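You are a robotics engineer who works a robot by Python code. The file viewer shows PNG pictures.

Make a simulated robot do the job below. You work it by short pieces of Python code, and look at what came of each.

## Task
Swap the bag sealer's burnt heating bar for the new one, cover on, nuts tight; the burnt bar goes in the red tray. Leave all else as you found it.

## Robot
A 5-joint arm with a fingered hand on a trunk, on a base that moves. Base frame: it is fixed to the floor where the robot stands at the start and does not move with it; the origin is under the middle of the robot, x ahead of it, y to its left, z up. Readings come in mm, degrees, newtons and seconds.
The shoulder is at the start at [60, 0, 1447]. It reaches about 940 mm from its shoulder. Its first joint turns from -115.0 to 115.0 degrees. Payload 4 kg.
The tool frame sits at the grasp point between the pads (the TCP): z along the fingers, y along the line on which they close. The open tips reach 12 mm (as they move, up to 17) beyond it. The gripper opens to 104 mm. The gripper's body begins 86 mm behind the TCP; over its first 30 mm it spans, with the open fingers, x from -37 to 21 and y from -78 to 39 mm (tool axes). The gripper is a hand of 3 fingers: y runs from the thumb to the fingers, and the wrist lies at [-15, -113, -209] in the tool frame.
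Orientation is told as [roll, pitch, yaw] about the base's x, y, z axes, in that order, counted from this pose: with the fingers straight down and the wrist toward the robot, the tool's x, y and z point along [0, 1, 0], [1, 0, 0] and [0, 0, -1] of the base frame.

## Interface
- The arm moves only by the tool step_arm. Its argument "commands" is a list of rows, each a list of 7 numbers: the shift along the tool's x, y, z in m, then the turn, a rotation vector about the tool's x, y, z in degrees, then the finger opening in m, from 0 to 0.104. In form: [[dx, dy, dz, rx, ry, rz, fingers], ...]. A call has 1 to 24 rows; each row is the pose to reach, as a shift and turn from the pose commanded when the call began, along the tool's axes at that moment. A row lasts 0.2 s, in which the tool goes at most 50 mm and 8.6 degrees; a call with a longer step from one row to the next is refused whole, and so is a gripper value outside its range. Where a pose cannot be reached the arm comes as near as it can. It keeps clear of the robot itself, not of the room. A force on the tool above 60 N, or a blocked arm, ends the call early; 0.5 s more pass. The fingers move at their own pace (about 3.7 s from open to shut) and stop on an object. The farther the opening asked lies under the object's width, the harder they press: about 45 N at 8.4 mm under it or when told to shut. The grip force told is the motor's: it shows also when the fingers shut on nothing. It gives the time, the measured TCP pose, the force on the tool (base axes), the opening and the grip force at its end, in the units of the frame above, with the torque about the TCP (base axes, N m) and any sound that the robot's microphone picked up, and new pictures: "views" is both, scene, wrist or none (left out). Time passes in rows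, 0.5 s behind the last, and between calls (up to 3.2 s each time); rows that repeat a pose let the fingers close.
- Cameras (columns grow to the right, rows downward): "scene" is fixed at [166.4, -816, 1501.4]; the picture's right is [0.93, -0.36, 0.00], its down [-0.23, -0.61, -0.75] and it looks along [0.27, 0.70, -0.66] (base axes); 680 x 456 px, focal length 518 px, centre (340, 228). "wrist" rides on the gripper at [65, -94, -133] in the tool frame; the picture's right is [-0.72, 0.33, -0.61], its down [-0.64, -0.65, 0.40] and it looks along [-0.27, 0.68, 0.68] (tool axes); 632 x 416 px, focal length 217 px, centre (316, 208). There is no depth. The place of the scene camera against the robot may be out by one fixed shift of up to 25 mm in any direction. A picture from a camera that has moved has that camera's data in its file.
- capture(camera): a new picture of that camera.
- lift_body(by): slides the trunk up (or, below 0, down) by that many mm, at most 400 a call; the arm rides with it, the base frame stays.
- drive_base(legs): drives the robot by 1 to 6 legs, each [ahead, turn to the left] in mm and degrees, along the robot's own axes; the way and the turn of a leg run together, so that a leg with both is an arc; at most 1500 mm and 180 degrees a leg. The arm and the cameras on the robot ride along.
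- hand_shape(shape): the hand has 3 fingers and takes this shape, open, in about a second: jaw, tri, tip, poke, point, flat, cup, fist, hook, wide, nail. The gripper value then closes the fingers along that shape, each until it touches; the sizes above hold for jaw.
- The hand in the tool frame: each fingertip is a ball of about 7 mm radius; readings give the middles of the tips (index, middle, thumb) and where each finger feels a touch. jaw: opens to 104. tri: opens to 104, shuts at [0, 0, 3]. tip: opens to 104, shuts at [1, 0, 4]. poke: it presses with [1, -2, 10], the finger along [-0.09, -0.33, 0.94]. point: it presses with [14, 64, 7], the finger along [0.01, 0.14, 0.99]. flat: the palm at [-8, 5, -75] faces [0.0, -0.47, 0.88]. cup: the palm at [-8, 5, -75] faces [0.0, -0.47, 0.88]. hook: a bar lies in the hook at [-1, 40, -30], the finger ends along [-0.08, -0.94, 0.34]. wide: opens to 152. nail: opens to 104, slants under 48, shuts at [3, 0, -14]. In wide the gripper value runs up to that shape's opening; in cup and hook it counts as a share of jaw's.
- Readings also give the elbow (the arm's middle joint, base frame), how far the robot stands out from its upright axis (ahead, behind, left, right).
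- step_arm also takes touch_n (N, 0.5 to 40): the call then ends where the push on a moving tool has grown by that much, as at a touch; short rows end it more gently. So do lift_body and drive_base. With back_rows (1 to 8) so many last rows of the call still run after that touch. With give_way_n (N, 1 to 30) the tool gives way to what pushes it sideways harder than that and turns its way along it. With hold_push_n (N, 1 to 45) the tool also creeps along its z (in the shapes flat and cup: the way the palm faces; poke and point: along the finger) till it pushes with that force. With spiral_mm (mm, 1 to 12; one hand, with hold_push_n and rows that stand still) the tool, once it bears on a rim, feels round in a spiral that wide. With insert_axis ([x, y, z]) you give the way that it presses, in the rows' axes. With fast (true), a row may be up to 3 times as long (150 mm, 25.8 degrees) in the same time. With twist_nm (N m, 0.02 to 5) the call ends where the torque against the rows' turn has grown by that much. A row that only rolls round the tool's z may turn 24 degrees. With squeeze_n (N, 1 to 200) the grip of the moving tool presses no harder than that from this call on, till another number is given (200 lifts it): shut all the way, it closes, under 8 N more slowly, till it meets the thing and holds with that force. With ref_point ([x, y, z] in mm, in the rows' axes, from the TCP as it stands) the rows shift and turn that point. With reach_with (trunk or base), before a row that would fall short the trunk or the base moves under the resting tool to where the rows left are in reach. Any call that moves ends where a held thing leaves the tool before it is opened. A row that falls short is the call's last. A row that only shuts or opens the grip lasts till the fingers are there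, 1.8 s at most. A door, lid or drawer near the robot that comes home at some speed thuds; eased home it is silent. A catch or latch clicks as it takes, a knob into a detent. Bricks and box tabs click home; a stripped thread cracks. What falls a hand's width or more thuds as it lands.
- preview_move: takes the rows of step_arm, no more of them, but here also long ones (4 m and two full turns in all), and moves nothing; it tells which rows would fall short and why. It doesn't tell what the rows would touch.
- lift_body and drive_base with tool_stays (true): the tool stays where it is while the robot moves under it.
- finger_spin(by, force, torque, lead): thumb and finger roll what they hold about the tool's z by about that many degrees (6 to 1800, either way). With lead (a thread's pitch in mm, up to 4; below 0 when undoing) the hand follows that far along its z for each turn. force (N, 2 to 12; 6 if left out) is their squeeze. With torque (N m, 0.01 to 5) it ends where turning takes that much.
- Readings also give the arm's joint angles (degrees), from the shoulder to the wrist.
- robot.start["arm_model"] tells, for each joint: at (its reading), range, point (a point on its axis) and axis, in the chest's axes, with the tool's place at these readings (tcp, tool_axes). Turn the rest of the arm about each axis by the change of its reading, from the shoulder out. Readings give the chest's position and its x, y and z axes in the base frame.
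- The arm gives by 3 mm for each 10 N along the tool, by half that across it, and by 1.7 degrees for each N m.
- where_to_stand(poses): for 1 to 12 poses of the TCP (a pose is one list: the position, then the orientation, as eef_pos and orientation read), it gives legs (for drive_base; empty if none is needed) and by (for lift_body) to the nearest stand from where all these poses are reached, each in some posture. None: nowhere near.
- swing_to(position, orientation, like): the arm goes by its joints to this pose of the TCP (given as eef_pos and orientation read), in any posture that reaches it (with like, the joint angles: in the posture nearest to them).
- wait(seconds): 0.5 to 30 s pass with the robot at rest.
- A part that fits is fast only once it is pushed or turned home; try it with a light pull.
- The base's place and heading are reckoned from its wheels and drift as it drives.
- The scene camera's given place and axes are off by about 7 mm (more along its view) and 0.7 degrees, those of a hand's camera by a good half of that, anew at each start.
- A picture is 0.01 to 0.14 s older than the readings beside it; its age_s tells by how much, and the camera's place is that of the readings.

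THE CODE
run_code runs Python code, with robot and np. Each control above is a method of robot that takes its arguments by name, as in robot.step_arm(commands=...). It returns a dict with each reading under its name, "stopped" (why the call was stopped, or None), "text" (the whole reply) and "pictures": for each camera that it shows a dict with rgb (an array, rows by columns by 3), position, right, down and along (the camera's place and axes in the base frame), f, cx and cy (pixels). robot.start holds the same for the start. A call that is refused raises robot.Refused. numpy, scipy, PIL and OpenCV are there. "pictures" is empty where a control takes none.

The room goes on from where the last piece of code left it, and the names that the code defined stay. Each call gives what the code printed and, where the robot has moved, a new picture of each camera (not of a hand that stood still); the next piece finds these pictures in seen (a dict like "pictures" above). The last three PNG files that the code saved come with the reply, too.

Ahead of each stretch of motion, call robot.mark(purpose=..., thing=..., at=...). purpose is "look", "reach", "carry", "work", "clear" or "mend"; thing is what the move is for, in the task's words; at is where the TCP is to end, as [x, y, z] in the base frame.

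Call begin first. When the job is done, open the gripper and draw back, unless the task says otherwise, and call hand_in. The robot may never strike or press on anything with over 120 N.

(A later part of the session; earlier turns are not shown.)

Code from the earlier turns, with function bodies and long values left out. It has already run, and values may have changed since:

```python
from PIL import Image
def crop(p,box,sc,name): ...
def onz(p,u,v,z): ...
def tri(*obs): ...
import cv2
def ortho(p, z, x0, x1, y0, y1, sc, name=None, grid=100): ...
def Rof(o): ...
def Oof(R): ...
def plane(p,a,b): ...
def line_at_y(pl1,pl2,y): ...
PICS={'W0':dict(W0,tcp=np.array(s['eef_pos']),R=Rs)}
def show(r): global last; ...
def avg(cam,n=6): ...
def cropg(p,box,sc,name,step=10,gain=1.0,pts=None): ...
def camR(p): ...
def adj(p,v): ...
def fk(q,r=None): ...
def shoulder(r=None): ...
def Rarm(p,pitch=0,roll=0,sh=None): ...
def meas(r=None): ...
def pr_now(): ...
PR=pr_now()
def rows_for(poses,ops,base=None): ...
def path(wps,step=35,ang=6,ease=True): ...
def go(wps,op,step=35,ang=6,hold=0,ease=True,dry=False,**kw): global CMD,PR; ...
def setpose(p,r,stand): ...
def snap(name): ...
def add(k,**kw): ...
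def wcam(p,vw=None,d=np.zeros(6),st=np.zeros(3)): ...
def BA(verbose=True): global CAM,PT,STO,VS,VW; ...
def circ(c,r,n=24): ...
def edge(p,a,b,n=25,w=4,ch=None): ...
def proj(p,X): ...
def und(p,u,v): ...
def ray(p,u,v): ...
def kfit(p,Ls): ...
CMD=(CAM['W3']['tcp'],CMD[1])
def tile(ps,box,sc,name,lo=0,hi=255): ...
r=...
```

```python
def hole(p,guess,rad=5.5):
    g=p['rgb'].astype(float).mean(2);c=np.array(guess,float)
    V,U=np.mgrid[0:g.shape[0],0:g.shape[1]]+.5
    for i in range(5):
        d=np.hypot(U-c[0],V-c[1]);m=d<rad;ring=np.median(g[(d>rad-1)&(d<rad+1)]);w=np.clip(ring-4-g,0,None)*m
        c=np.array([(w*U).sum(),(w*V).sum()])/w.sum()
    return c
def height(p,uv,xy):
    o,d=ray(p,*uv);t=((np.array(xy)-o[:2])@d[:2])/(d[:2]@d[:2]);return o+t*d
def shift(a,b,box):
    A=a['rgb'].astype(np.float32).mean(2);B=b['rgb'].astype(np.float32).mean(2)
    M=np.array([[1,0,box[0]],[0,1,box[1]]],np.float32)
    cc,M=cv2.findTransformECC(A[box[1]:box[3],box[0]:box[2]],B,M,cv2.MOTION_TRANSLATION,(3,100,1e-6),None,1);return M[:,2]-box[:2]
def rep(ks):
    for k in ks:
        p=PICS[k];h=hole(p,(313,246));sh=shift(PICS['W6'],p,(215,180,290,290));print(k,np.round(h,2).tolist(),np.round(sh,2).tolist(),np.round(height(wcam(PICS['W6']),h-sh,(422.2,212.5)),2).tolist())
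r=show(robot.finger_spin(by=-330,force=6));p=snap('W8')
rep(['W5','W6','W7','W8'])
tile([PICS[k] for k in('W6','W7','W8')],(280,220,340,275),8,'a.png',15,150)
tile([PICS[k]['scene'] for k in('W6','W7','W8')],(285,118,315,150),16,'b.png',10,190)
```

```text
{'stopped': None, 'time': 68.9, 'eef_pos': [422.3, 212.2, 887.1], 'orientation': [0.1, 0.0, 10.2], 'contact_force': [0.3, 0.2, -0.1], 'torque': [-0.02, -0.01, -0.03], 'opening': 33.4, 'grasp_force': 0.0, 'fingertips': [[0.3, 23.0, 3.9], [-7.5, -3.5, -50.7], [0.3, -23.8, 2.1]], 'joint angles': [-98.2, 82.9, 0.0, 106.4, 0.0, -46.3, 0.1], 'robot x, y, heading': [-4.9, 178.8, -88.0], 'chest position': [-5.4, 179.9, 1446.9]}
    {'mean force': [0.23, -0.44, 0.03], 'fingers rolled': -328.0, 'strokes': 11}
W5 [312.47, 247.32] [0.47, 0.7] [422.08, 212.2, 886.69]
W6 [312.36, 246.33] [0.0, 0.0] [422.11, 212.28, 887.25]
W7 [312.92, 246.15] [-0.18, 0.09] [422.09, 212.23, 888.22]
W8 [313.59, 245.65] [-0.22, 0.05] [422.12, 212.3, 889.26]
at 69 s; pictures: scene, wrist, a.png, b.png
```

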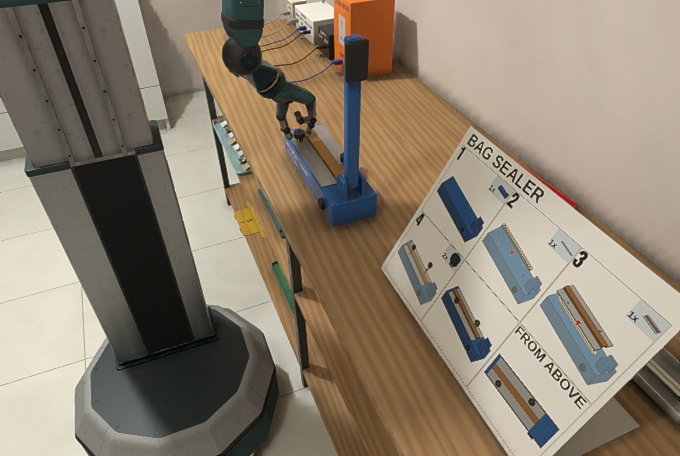

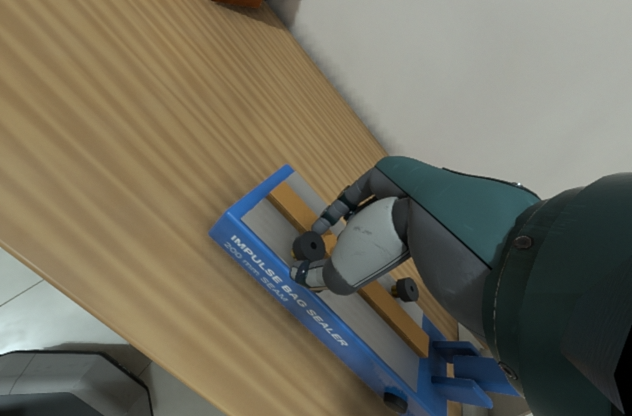

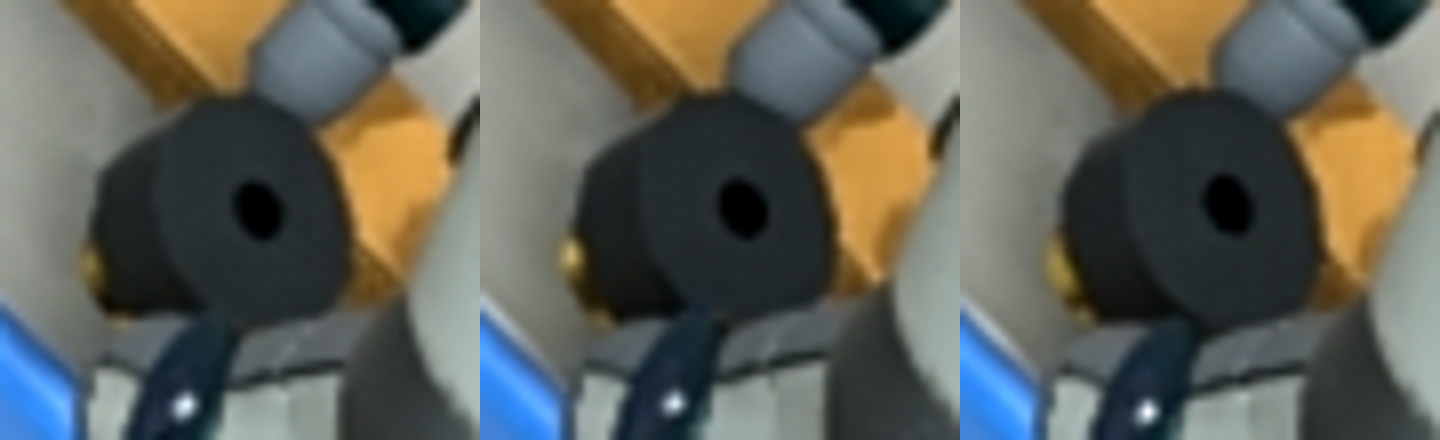

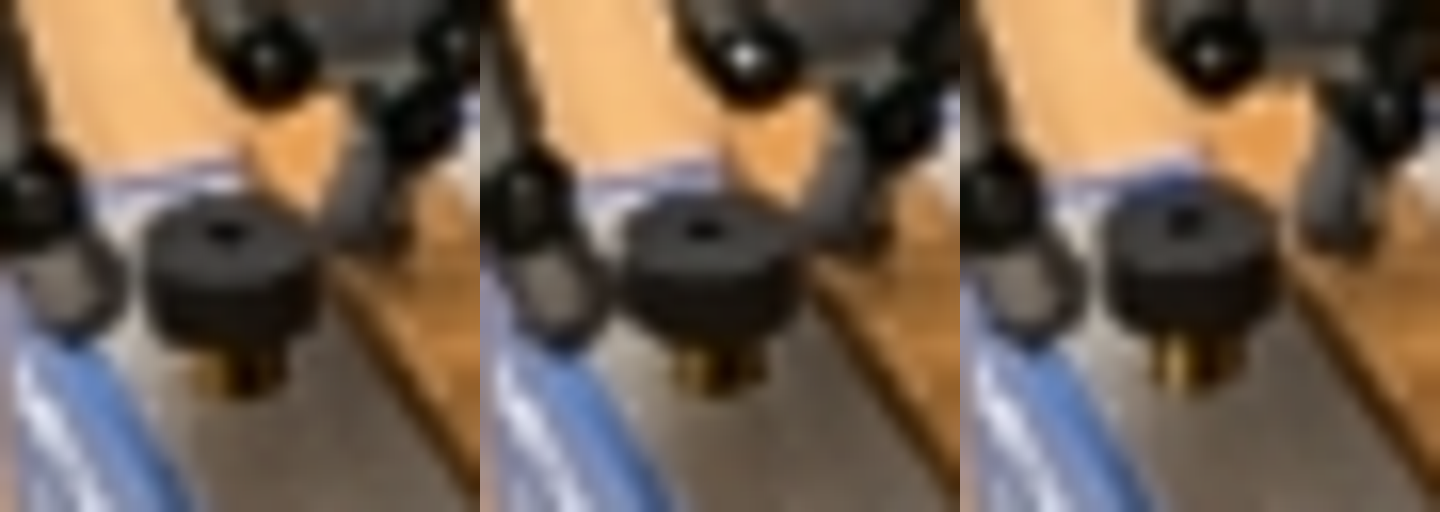

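```python
def rel(ds,op,**kw):
    """rows as base-frame shifts from the commanded pose"""
    global CMD,PR
    poses=[(CMD[0]+np.array(d,float),CMD[1]) for d in ds];ops=op if isinstance(op,list) else [op]*len(ds)
    r=show(robot.step_arm(commands=rows_for(poses,ops),**kw))
    if r['stopped'] or 'hold_push_n' in kw or 'give_way_n' in kw: CMD=meas();PR=pr_now()
    else: CMD=poses[-1]
    print('   meas',meas()[0]);return r
CMD=(np.array([422.2,212.5,887.0]),meas()[1]);print(meas()[0])
r=rel([[0,0,0],[0,0,0],[0,0,1],[0,0,2]],0,squeeze_n=8)
p=snap('W9');rep(['W9'])
tile([PICS[k] for k in('W7','W8','W9')],(280,220,340,275),8,'a.png',15,150)
```

```text
[421.8 212.3 886.9]
{'stopped': None, 'time': 70.8, 'eef_pos': [422.4, 212.3, 887.4], 'orientation': [0.1, 0.1, 10.2], 'contact_force': [0.0, -0.7, -4.2], 'torque': [-0.03, 0.03, 0.05], 'opening': 24.6, 'grasp_force': 8.2, 'fingertips': [[-0.4, 18.5, 3.3], [-10.3, -2.7, -56.5], [-0.5, -18.8, 2.6]], 'joint angles': [-98.2, 82.8, 0.0, 106.4, 0.0, -46.3, 0.1], 'robot x, y, heading': [-4.9, 178.8, -88.0], 'chest position': [-5.1, 179.9, 1446.9]}
    {'touch': [[-0.3, 14.4, 3.1], None, [0.2, -12.8, 3.0]], "joints allow a turn about the tool's z of": [0.0, 0.0]}
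   meas [422.4 212.5 887.4]
W9 [313.45, 245.97] [-0.36, 0.3] [422.1, 212.26, 889.22]
at 71 s; pictures: scene, wrist, a.png
```

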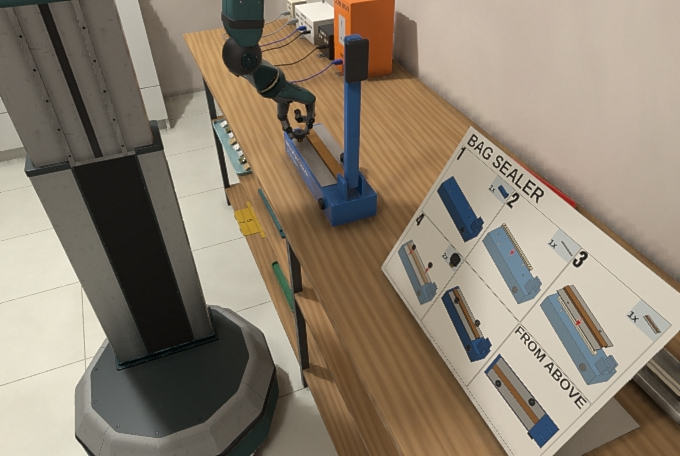

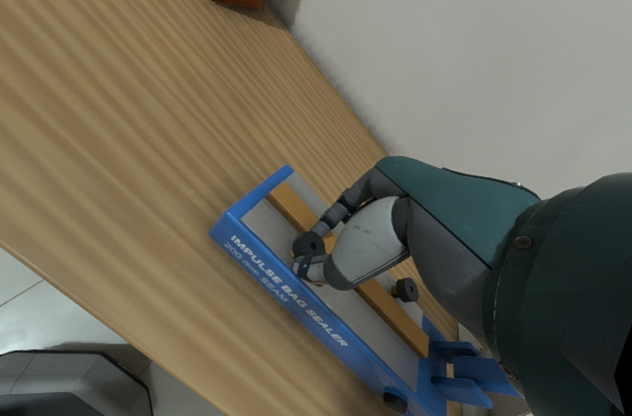

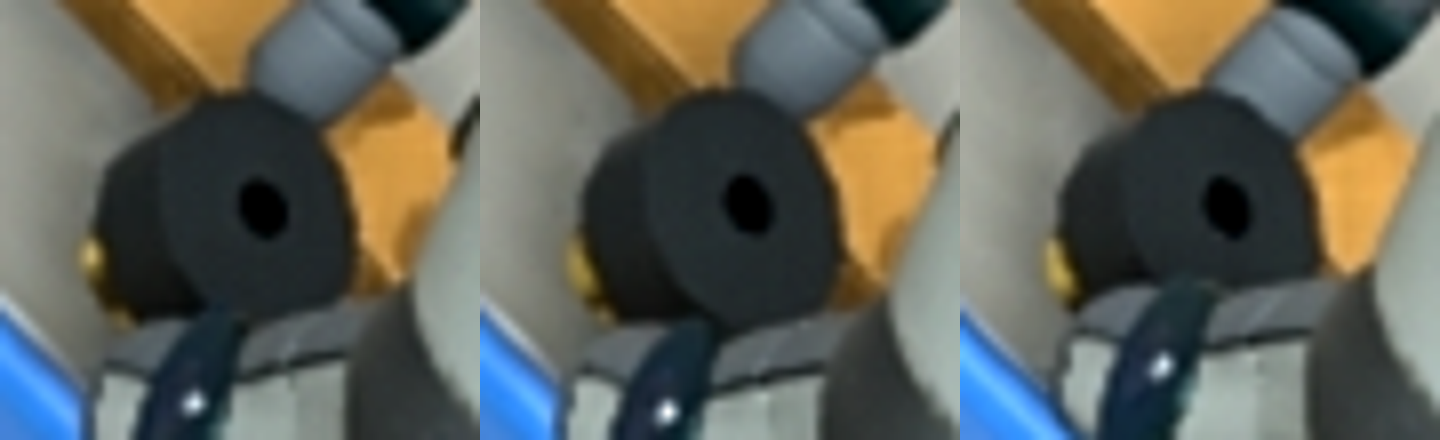

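```python
r=show(robot.finger_spin(by=-330,force=6));p=snap('W10')
rep(['W8','W10'])
tile([PICS[k] for k in('W7','W8','W10')],(280,220,340,275),8,'a.png',15,150)
tile([PICS[k]['scene'] for k in('W7','W8','W10')],(285,118,315,150),16,'b.png',10,190)
```

```text
{'stopped': None, 'time': 91.3, 'eef_pos': [422.9, 212.3, 888.9], 'orientation': [0.1, 0.0, 10.2], 'contact_force': [0.3, 0.1, 0.5], 'torque': [0.0, 0.02, 0.0], 'opening': 33.4, 'grasp_force': 0.1, 'fingertips': [[1.5, 22.6, 4.1], [-9.5, -3.8, -50.7], [-0.9, -24.7, 2.7]], 'joint angles': [-98.2, 82.5, 0.0, 106.6, 0.0, -46.3, 0.1], 'robot x, y, heading': [-4.9, 178.8, -88.0], 'chest position': [-5.4, 179.9, 1446.9]}
    {'fingers rolled': -332.0, 'strokes': 10}
W8 [313.59, 245.65] [-0.22, 0.05] [422.12, 212.3, 889.26]
W10 [312.93, 246.58] [-1.21, 0.85] [422.04, 212.1, 889.55]
at 91 s; pictures: scene, wrist, a.png, b.png
```

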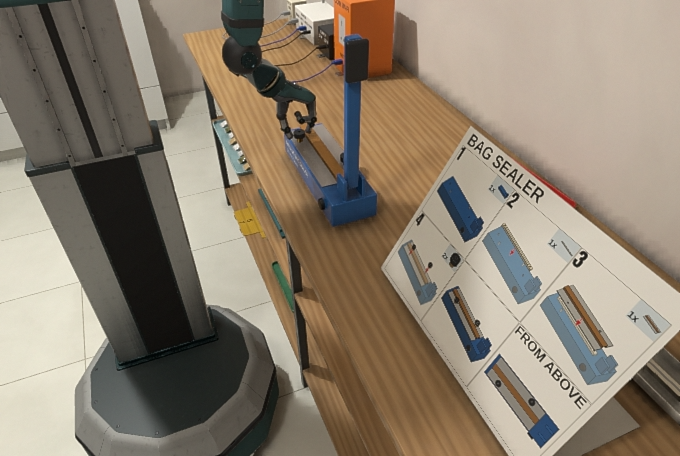

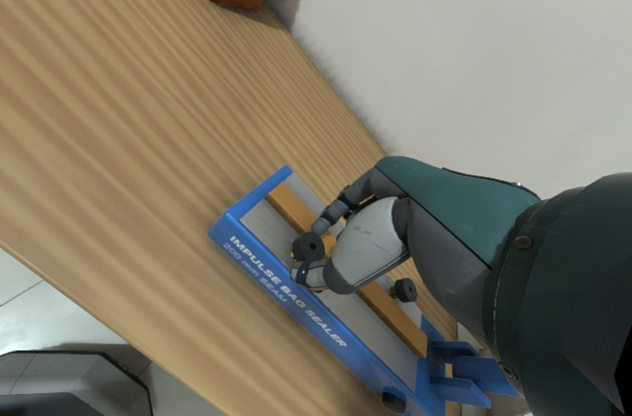

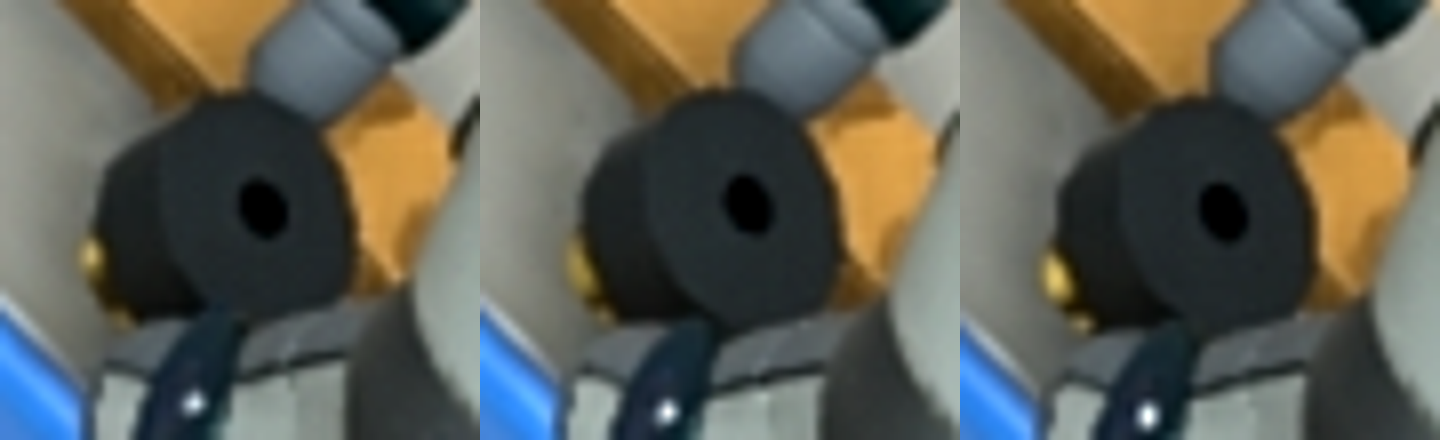

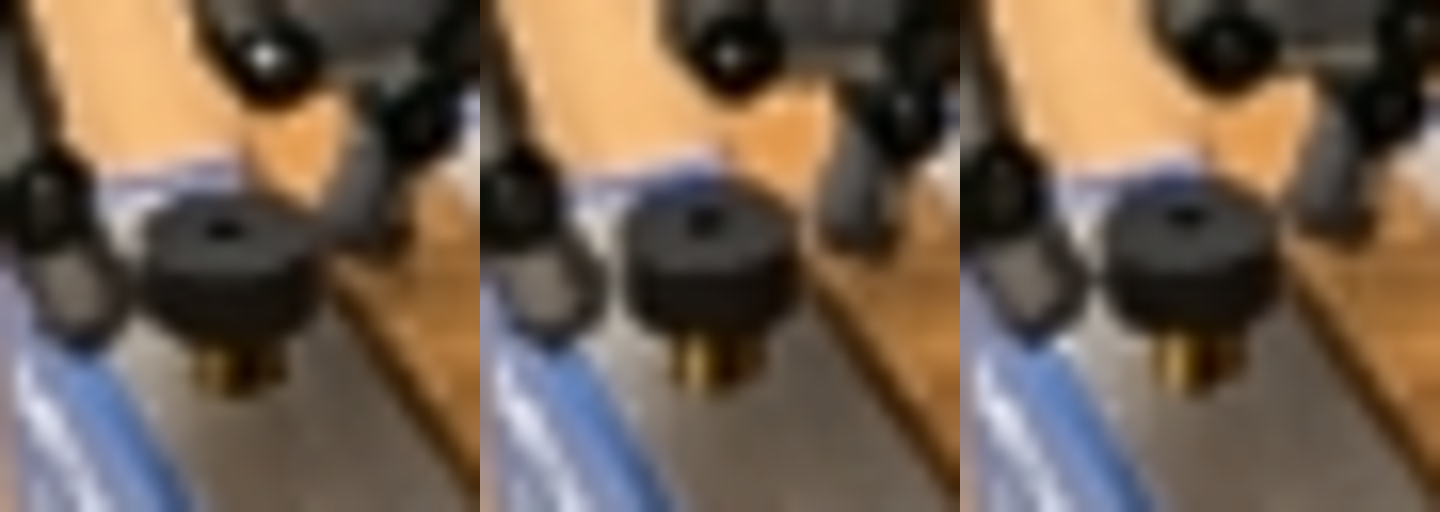

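```python
robot.mark(purpose='carry',thing='first cover nut',at=[600,360,830])
r=rel([[0,0,0],[0,0,0],[0,0,2],[0,0,6],[0,0,14],[0,0,24]],0,squeeze_n=8,touch_n=5)
p=snap('W11');print(hole(p,(313,246)))
cropg(p,(260,200,360,310),9,'a.png',gain=1.6)
cropg(p['scene'],(265,85,345,165),12,'b.png',gain=1.3)
```

```text
{'stopped': None, 'time': 93.9, 'eef_pos': [422.0, 211.8, 913.1], 'orientation': [0.1, 0.0, 10.2], 'contact_force': [-0.6, 0.4, -0.2], 'torque': [-0.03, 0.02, 0.0], 'opening': 24.0, 'grasp_force': 8.1, 'fingertips': [[1.2, 17.8, 3.1], [-8.5, -3.1, -57.7], [0.5, -18.0, 3.3]], 'joint angles': [-98.2, 78.5, 0.0, 110.4, 0.0, -46.1, 0.1], 'robot x, y, heading': [-4.9, 178.8, -88.0], 'chest position': [-5.5, 179.9, 1446.9]}
    {'touch': [[0.4, 13.4, 2.7], None, [1.1, -11.6, 3.8]], "joints allow a turn about the tool's z of": [0.0, 0.0]}
   meas [422.5 212.3 913.1]
[312.9 245.8]
at 94 s; pictures: scene, wrist, a.png, b.png
```

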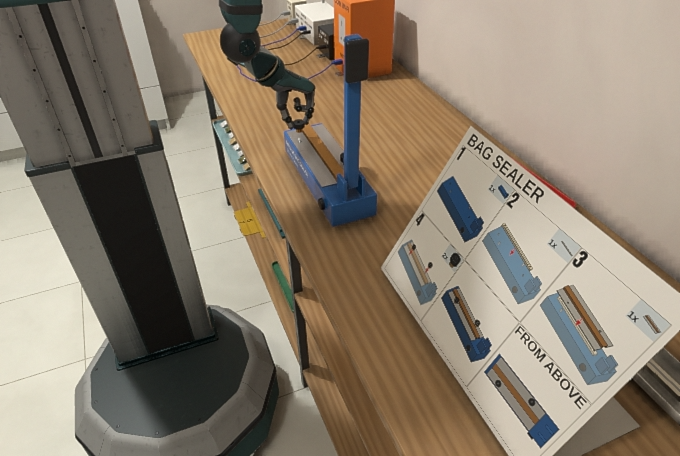

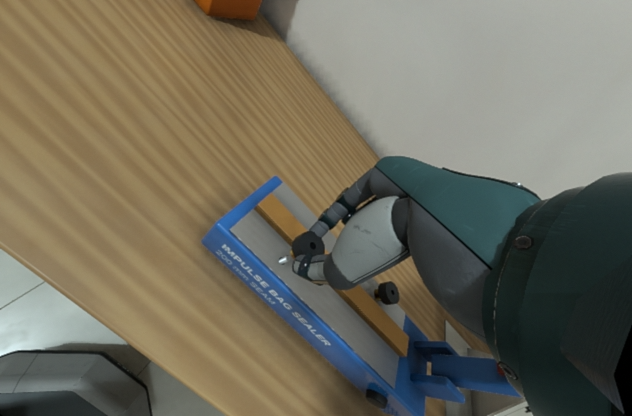

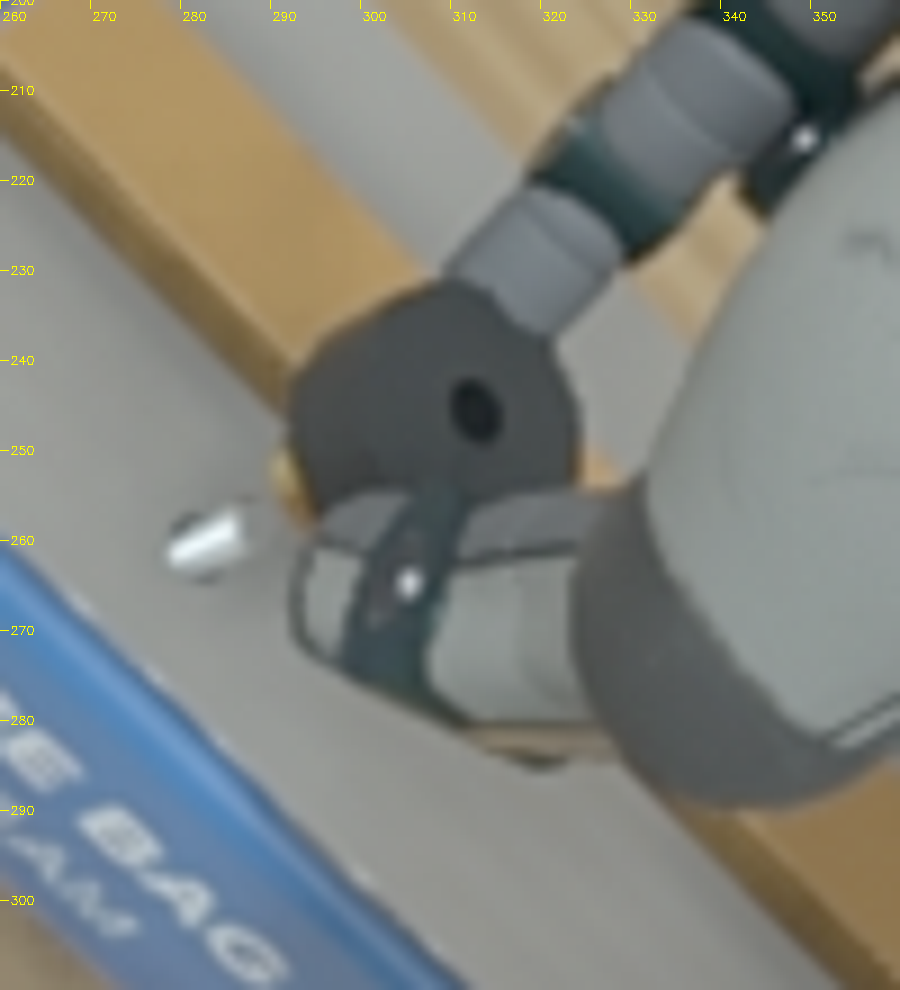

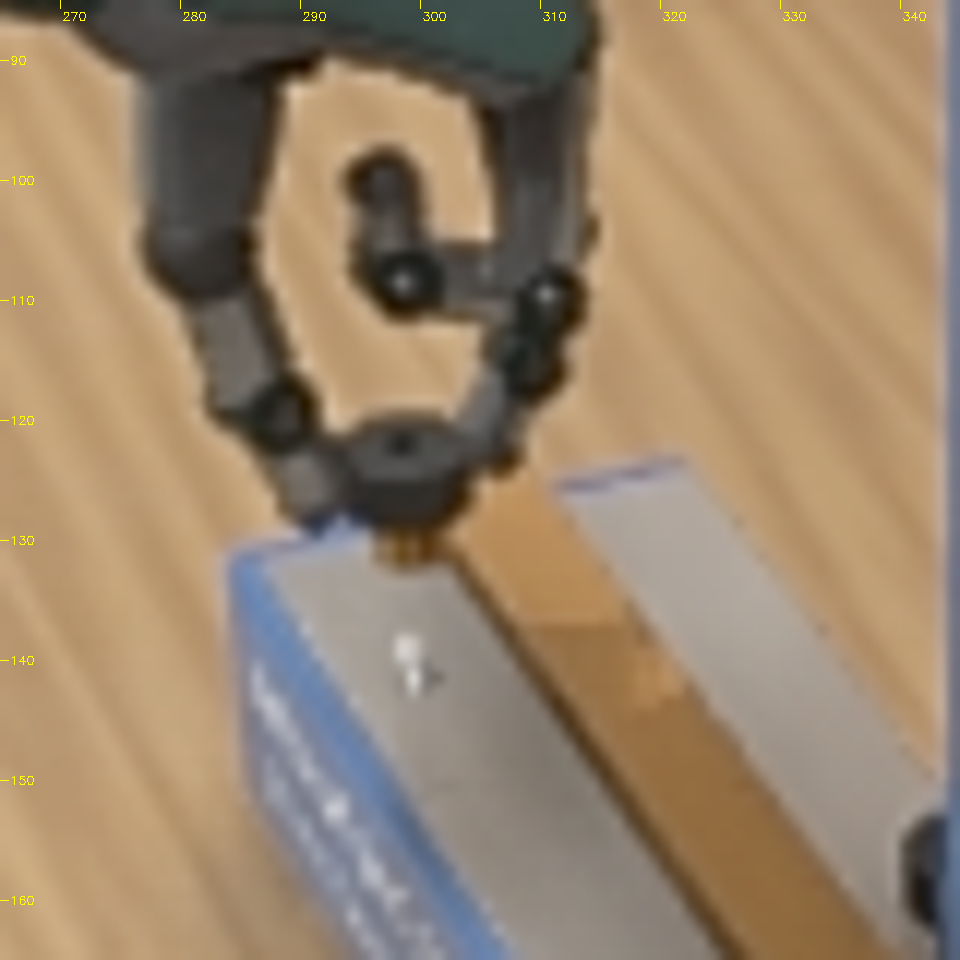

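```python
N1=np.array([422.2,212.4,886.7])
r=go([[520,290,910],[585,345,870],[590,350,838]],0,step=35)
r=rel([[0,0,-z] for z in np.arange(2,18,1.5)],0,touch_n=1.5)
p=snap('W12');print(hole(p,(313,246)))
cropg(p,(260,200,360,310),9,'a.png',gain=1.6)
cropg(p['scene'],(295,75,375,155),12,'b.png',gain=1.3)
```

```text
{'stopped': None, 'time': 95.8, 'eef_pos': [570.0, 331.7, 887.5], 'orientation': [-0.1, 0.3, 19.0], 'contact_force': [-0.6, -0.6, 0.3], 'torque': [0.02, 0.01, 0.0], 'opening': 24.0, 'grasp_force': 8.4, 'fingertips': [[1.2, 17.8, 3.1], [-8.5, -3.1, -57.7], [0.5, -18.0, 3.3]], 'joint angles': [-106.9, 88.8, 0.0, 70.8, 0.0, -16.4, 0.0], 'robot x, y, heading': [-4.9, 178.8, -88.0], 'chest position': [-5.7, 179.7, 1447.0]}
    {'touch': [[0.2, 12.8, 2.7], None, [0.5, -11.8, 3.2]], 'out of reach, approached as far as the arm can': "row 7 (row 7: the arm would meet the robot's body; short by 12.0 mm and 0.0 degrees)", "joints allow a turn about the tool's z of": [0.0, 0.0]}
   rows 9 meas [569.8 332.4 887.8] aim [590. 350. 838.] [ 0.   0.  19.8]
{'stopped': None, 'time': 98.3, 'eef_pos': [570.1, 331.4, 869.5], 'orientation': [0.1, 0.2, 18.9], 'contact_force': [0.3, -0.5, 0.2], 'torque': [0.01, 0.0, 0.0], 'opening': 24.0, 'grasp_force': 8.3, 'fingertips': [[1.2, 17.8, 3.1], [-9.2, -2.4, -58.9], [1.1, -17.4, 2.9]], 'joint angles': [-106.8, 92.0, 0.0, 67.2, 0.0, -16.0, 0.0], 'robot x, y, heading': [-4.9, 178.8, -88.0], 'chest position': [-5.3, 179.9, 1446.9]}
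    {'touch': [[1.2, 12.8, 2.9], None, [1.7, -12.8, 3.4]], "joints allow a turn about the tool's z of": [0.0, 0.0]}
   meas [570.2 331.8 869.7]
[312.4 245.4]
at 98 s; pictures: scene, wrist, a.png, b.png
```

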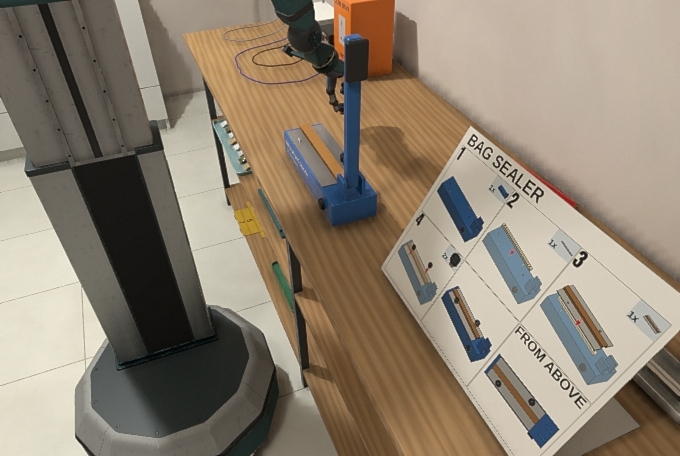

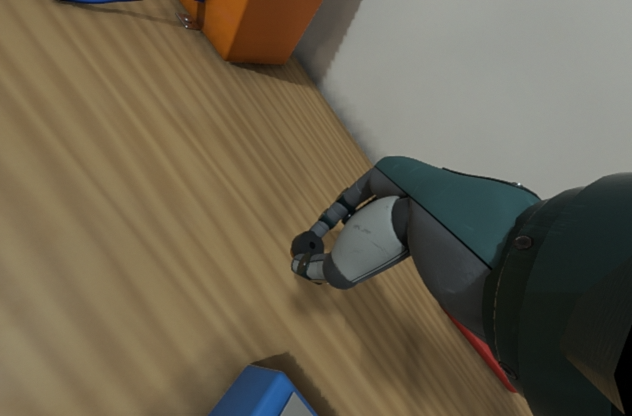

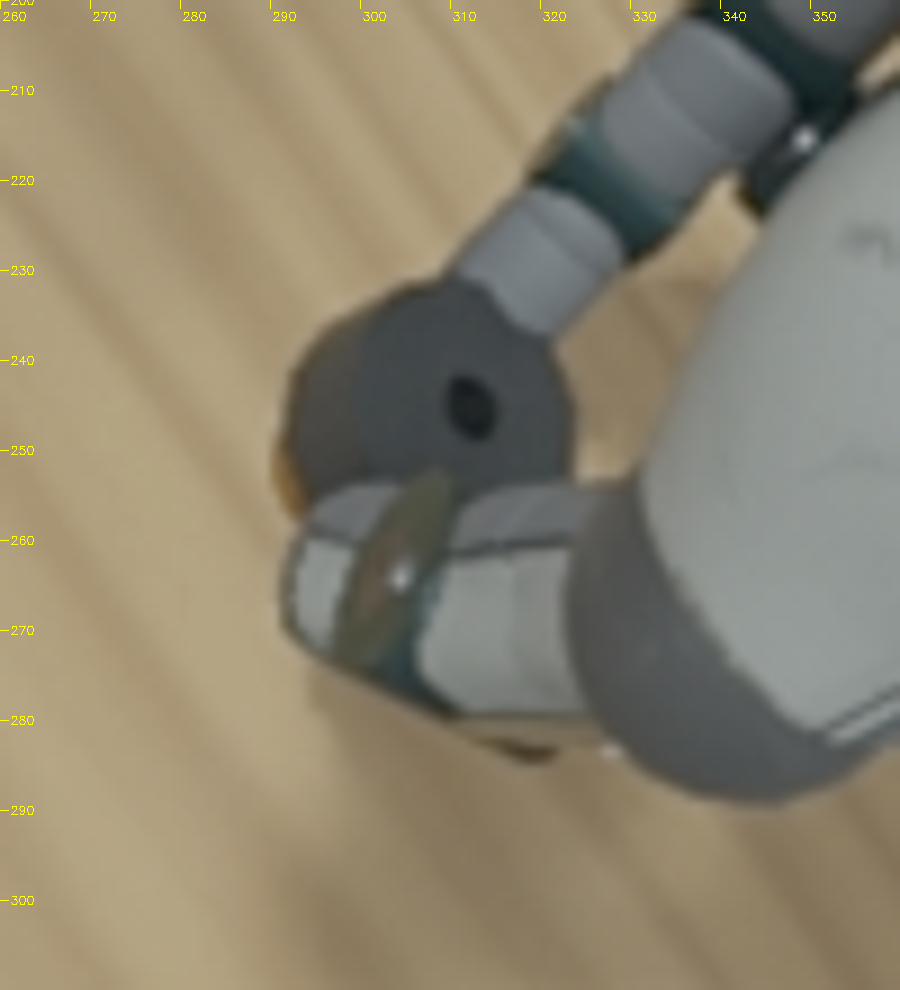

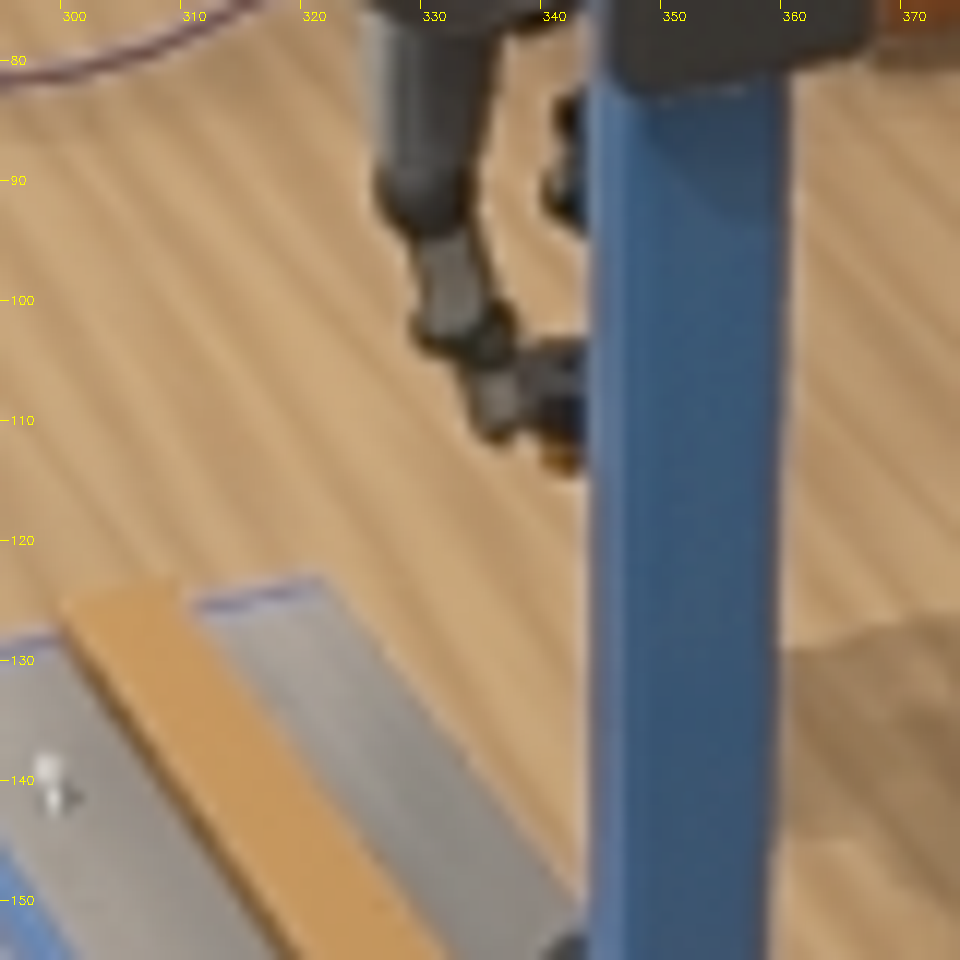

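```python
def short(r): return any('out of reach' in k for k in r)
def go(wps,op,step=35,ang=6,hold=0,ease=True,dry=False,**kw):
    global CMD,PR
    poses,pr=path(wps,step,ang,ease);poses+=[poses[-1]]*hold
    ops=op(len(poses)) if callable(op) else [op]*len(poses)
    rows=rows_for(poses,ops)
    t=robot.preview_move(commands=rows)['text']
    if dry: print(len(rows),t);return poses
    if 'every row is in reach' not in t: raise RuntimeError(t)
    r=show(robot.step_arm(commands=rows,**kw))
    if r['stopped'] or short(r) or 'hold_push_n' in kw or 'give_way_n' in kw: CMD=meas();PR=pr_now()
    else: CMD=poses[-1];PR=pr
    print('   rows',len(rows),'meas',meas()[0],'aim',poses[-1][0],Oof(poses[-1][1]))
    if short(r) or (r['stopped'] and 'touch_n' not in kw): raise RuntimeError('stopped')
    return r
CMD=meas();PR=pr_now()
r=go([[571,329,837]],0,step=20)
r=rel([[0,0,-z] for z in np.arange(2,18,1.5)],0,touch_n=1.5)
p=snap('W12');print(hole(p,(313,246)))
cropg(p,(260,200,360,310),9,'a.png',gain=1.6)
cropg(p['scene'],(295,75,375,155),12,'b.png',gain=1.3)
```

```text
{'stopped': None, 'time': 99.3, 'eef_pos': [571.5, 327.2, 838.5], 'orientation': [-0.1, -0.4, 18.8], 'contact_force': [-0.8, -0.6, 0.4], 'torque': [0.0, -0.02, -0.02], 'opening': 25.0, 'grasp_force': 8.2, 'fingertips': [[1.2, 17.8, 3.1], [-9.2, -2.4, -58.9], [1.1, -17.4, 1.2]], 'joint angles': [-106.5, 98.2, 0.0, 60.1, 0.0, -15.7, -0.2], 'robot x, y, heading': [-4.9, 178.8, -88.0], 'chest position': [-5.4, 179.9, 1447.0]}
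    {'touch': [[1.2, 12.9, 2.9], None, [1.2, -12.6, 1.7]], "joints allow a turn about the tool's z of": [0.0, 0.0]}
   rows 3 meas [571.4 328.1 838. ] aim [571. 329. 837.] [ 0.   0.  18.6]
{'stopped': "stopped in row 11: the force on the tool changed by as much as was asked; the commanded pose now lies on the row's line, as far along as the tool got", 'time': 102.4, 'eef_pos': [570.9, 328.1, 821.0], 'orientation': [-0.1, -0.5, 18.8], 'contact_force': [-1.0, 0.0, 1.2], 'torque': [0.0, 0.03, -0.03], 'opening': 25.3, 'grasp_force': 7.7, 'fingertips': [[1.2, 17.8, 3.1], [-9.2, -2.4, -58.9], [1.1, -17.4, 1.2]], 'joint angles': [-106.5, 101.5, 0.0, 55.8, 0.0, -14.7, -0.2], 'robot x, y, heading': [-4.9, 178.8, -88.0], 'chest position': [-5.5, 179.9, 1446.9]}
    {'touch': [[0.4, 12.5, 2.7], None, [1.5, -12.1, 2.7]], "joints allow a turn about the tool's z of": [0.0, 0.0], 'stopped in row 11': "the force on the tool changed by as much as was asked; the commanded pose now lies on the row's line, as far along as the tool got"}
   meas [571.  328.6 821.3]
[313. 245.]
at 102 s; pictures: scene, wrist, a.png, b.png
```

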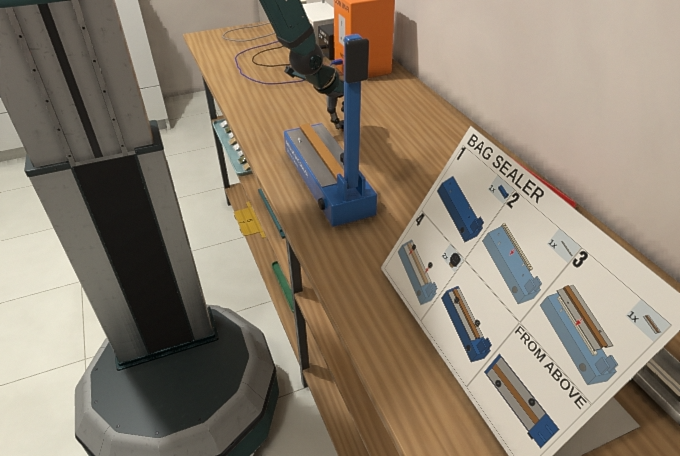

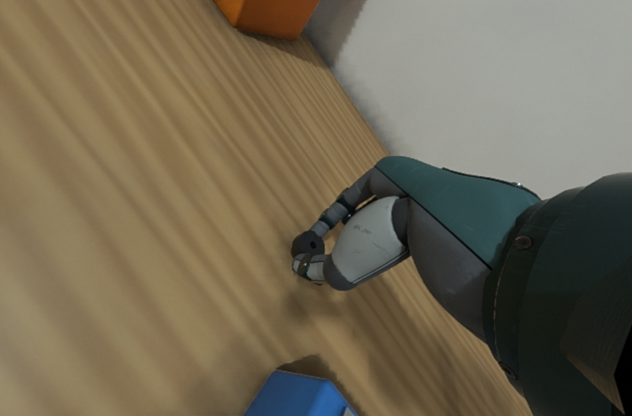

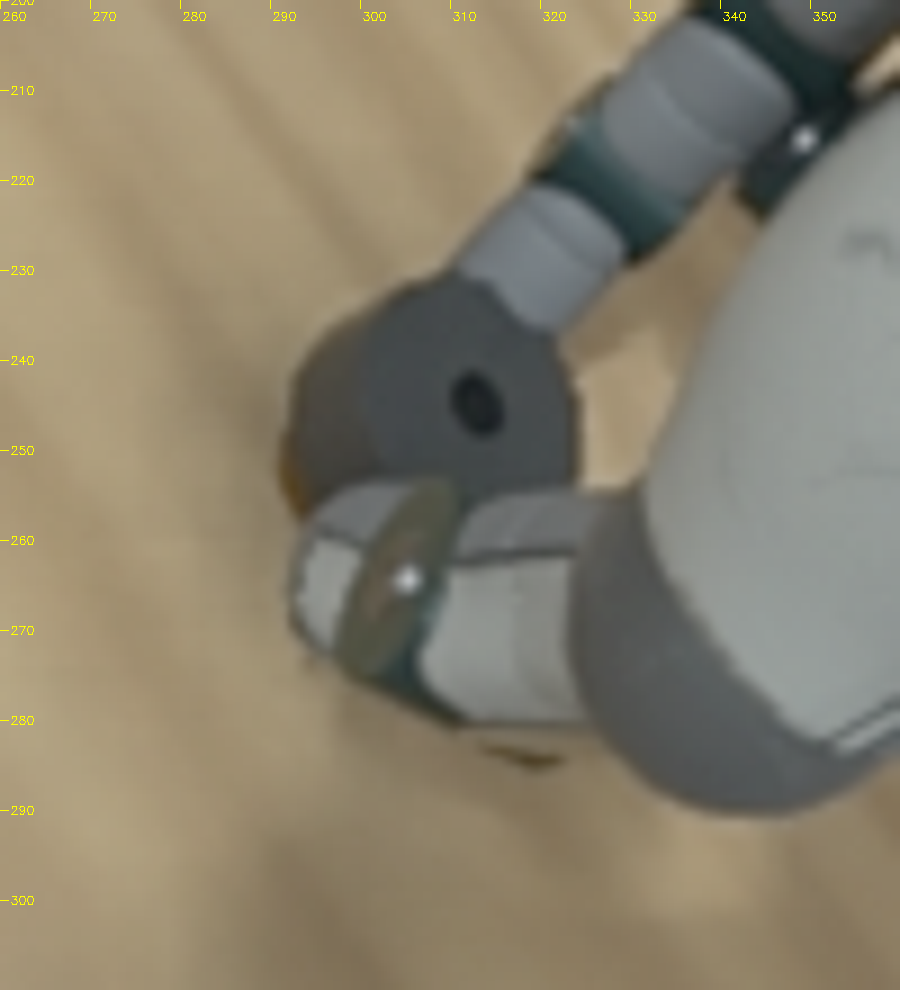

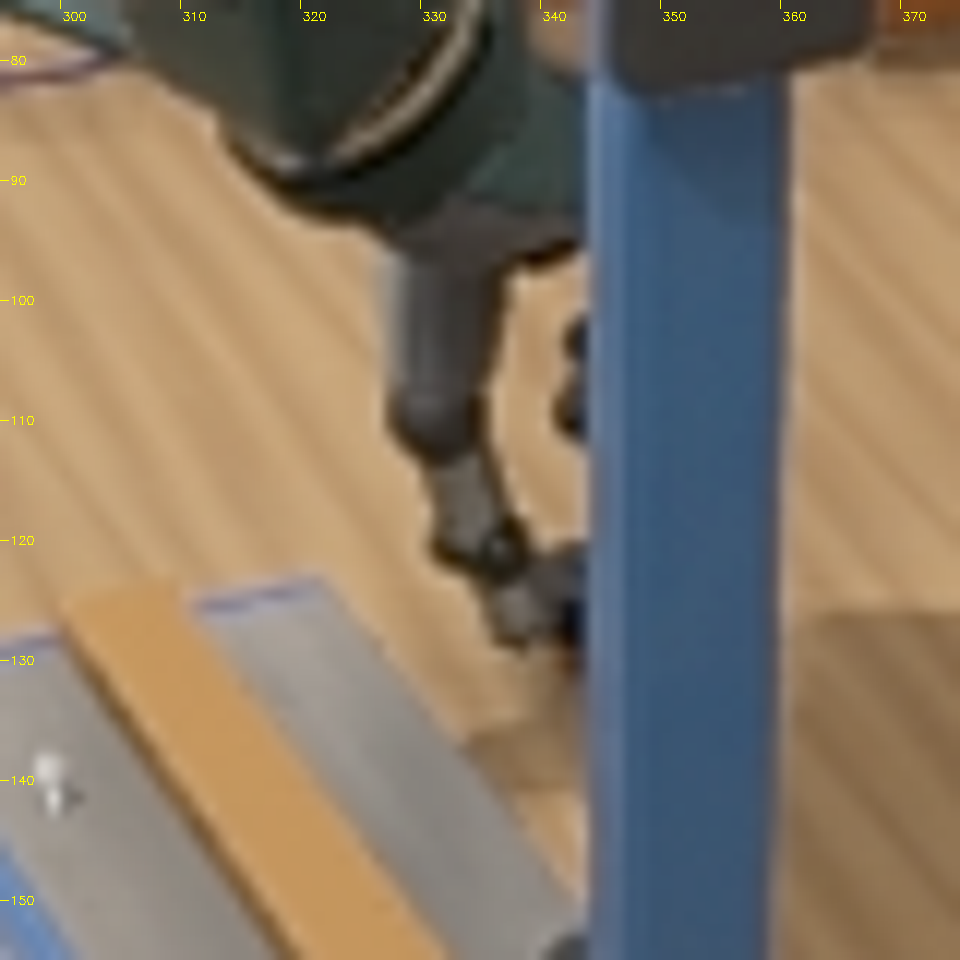

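```python
PARK1=meas()[0].copy()
robot.mark(purpose='clear',thing='first cover nut',at=[571,329,850])
r=rel([[0,0,0]],40)
p=snap('W13');print(hole(p,(313,246)))
robot.mark(purpose='reach',thing='second cover nut',at=[489,86,888])
r=go([[570,327,850],[552,285,905],[505,130,922],[489,85.5,906]],40,step=35)
p=snap('W14')
cropg(PICS['W13'],(260,200,360,310),6,'c.png',gain=1.6)
cropg(p,(260,200,360,310),9,'a.png',gain=1.6,pts=proj(wcam(p),[489,85.5,886.7]))
cropg(p['scene'],(295,95,385,185),10,'b.png',gain=1.3)
```

```text
{'stopped': None, 'time': 103.7, 'eef_pos': [571.0, 328.1, 820.6], 'orientation': [-0.1, -0.4, 18.8], 'contact_force': [0.2, -0.9, -0.7], 'torque': [0.02, -0.03, 0.0], 'opening': 41.9, 'grasp_force': 0.0, 'fingertips': [[0.5, 27.2, 4.1], [-9.3, -3.0, -47.7], [0.1, -28.6, 1.9]], 'joint angles': [-106.5, 101.5, 0.0, 55.7, 0.0, -14.7, -0.2], 'robot x, y, heading': [-4.9, 178.8, -88.0], 'chest position': [-5.4, 179.9, 1446.9]}
    {'mean force': [-0.21, 0.27, 0.41], "joints allow a turn about the tool's z of": [0.0, 0.0]}
   meas [571.5 328.7 821.3]
[313.3 245. ]
{'stopped': None, 'time': 106.4, 'eef_pos': [488.7, 87.0, 906.3], 'orientation': [0.2, 0.1, -5.7], 'contact_force': [0.3, -0.4, -0.2], 'torque': [0.03, -0.01, 0.01], 'opening': 40.0, 'grasp_force': 0.0, 'fingertips': [[0.5, 27.2, 4.1], [-8.5, -3.2, -46.6], [-0.3, -28.3, 3.1]], 'joint angles': [-82.3, 79.7, 0.0, 99.9, 0.0, -36.4, 0.2], 'robot x, y, heading': [-4.9, 178.9, -88.0], 'chest position': [-5.4, 179.9, 1447.0]}
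    {"joints allow a turn about the tool's z of": [0.0, 0.0]}
   rows 11 meas [488.8  86.9 906.7] aim [489.   85.5 906. ] [ 0.   0.  -5.8]
at 106 s; pictures: scene, wrist, c.png, a.png, b.png
```

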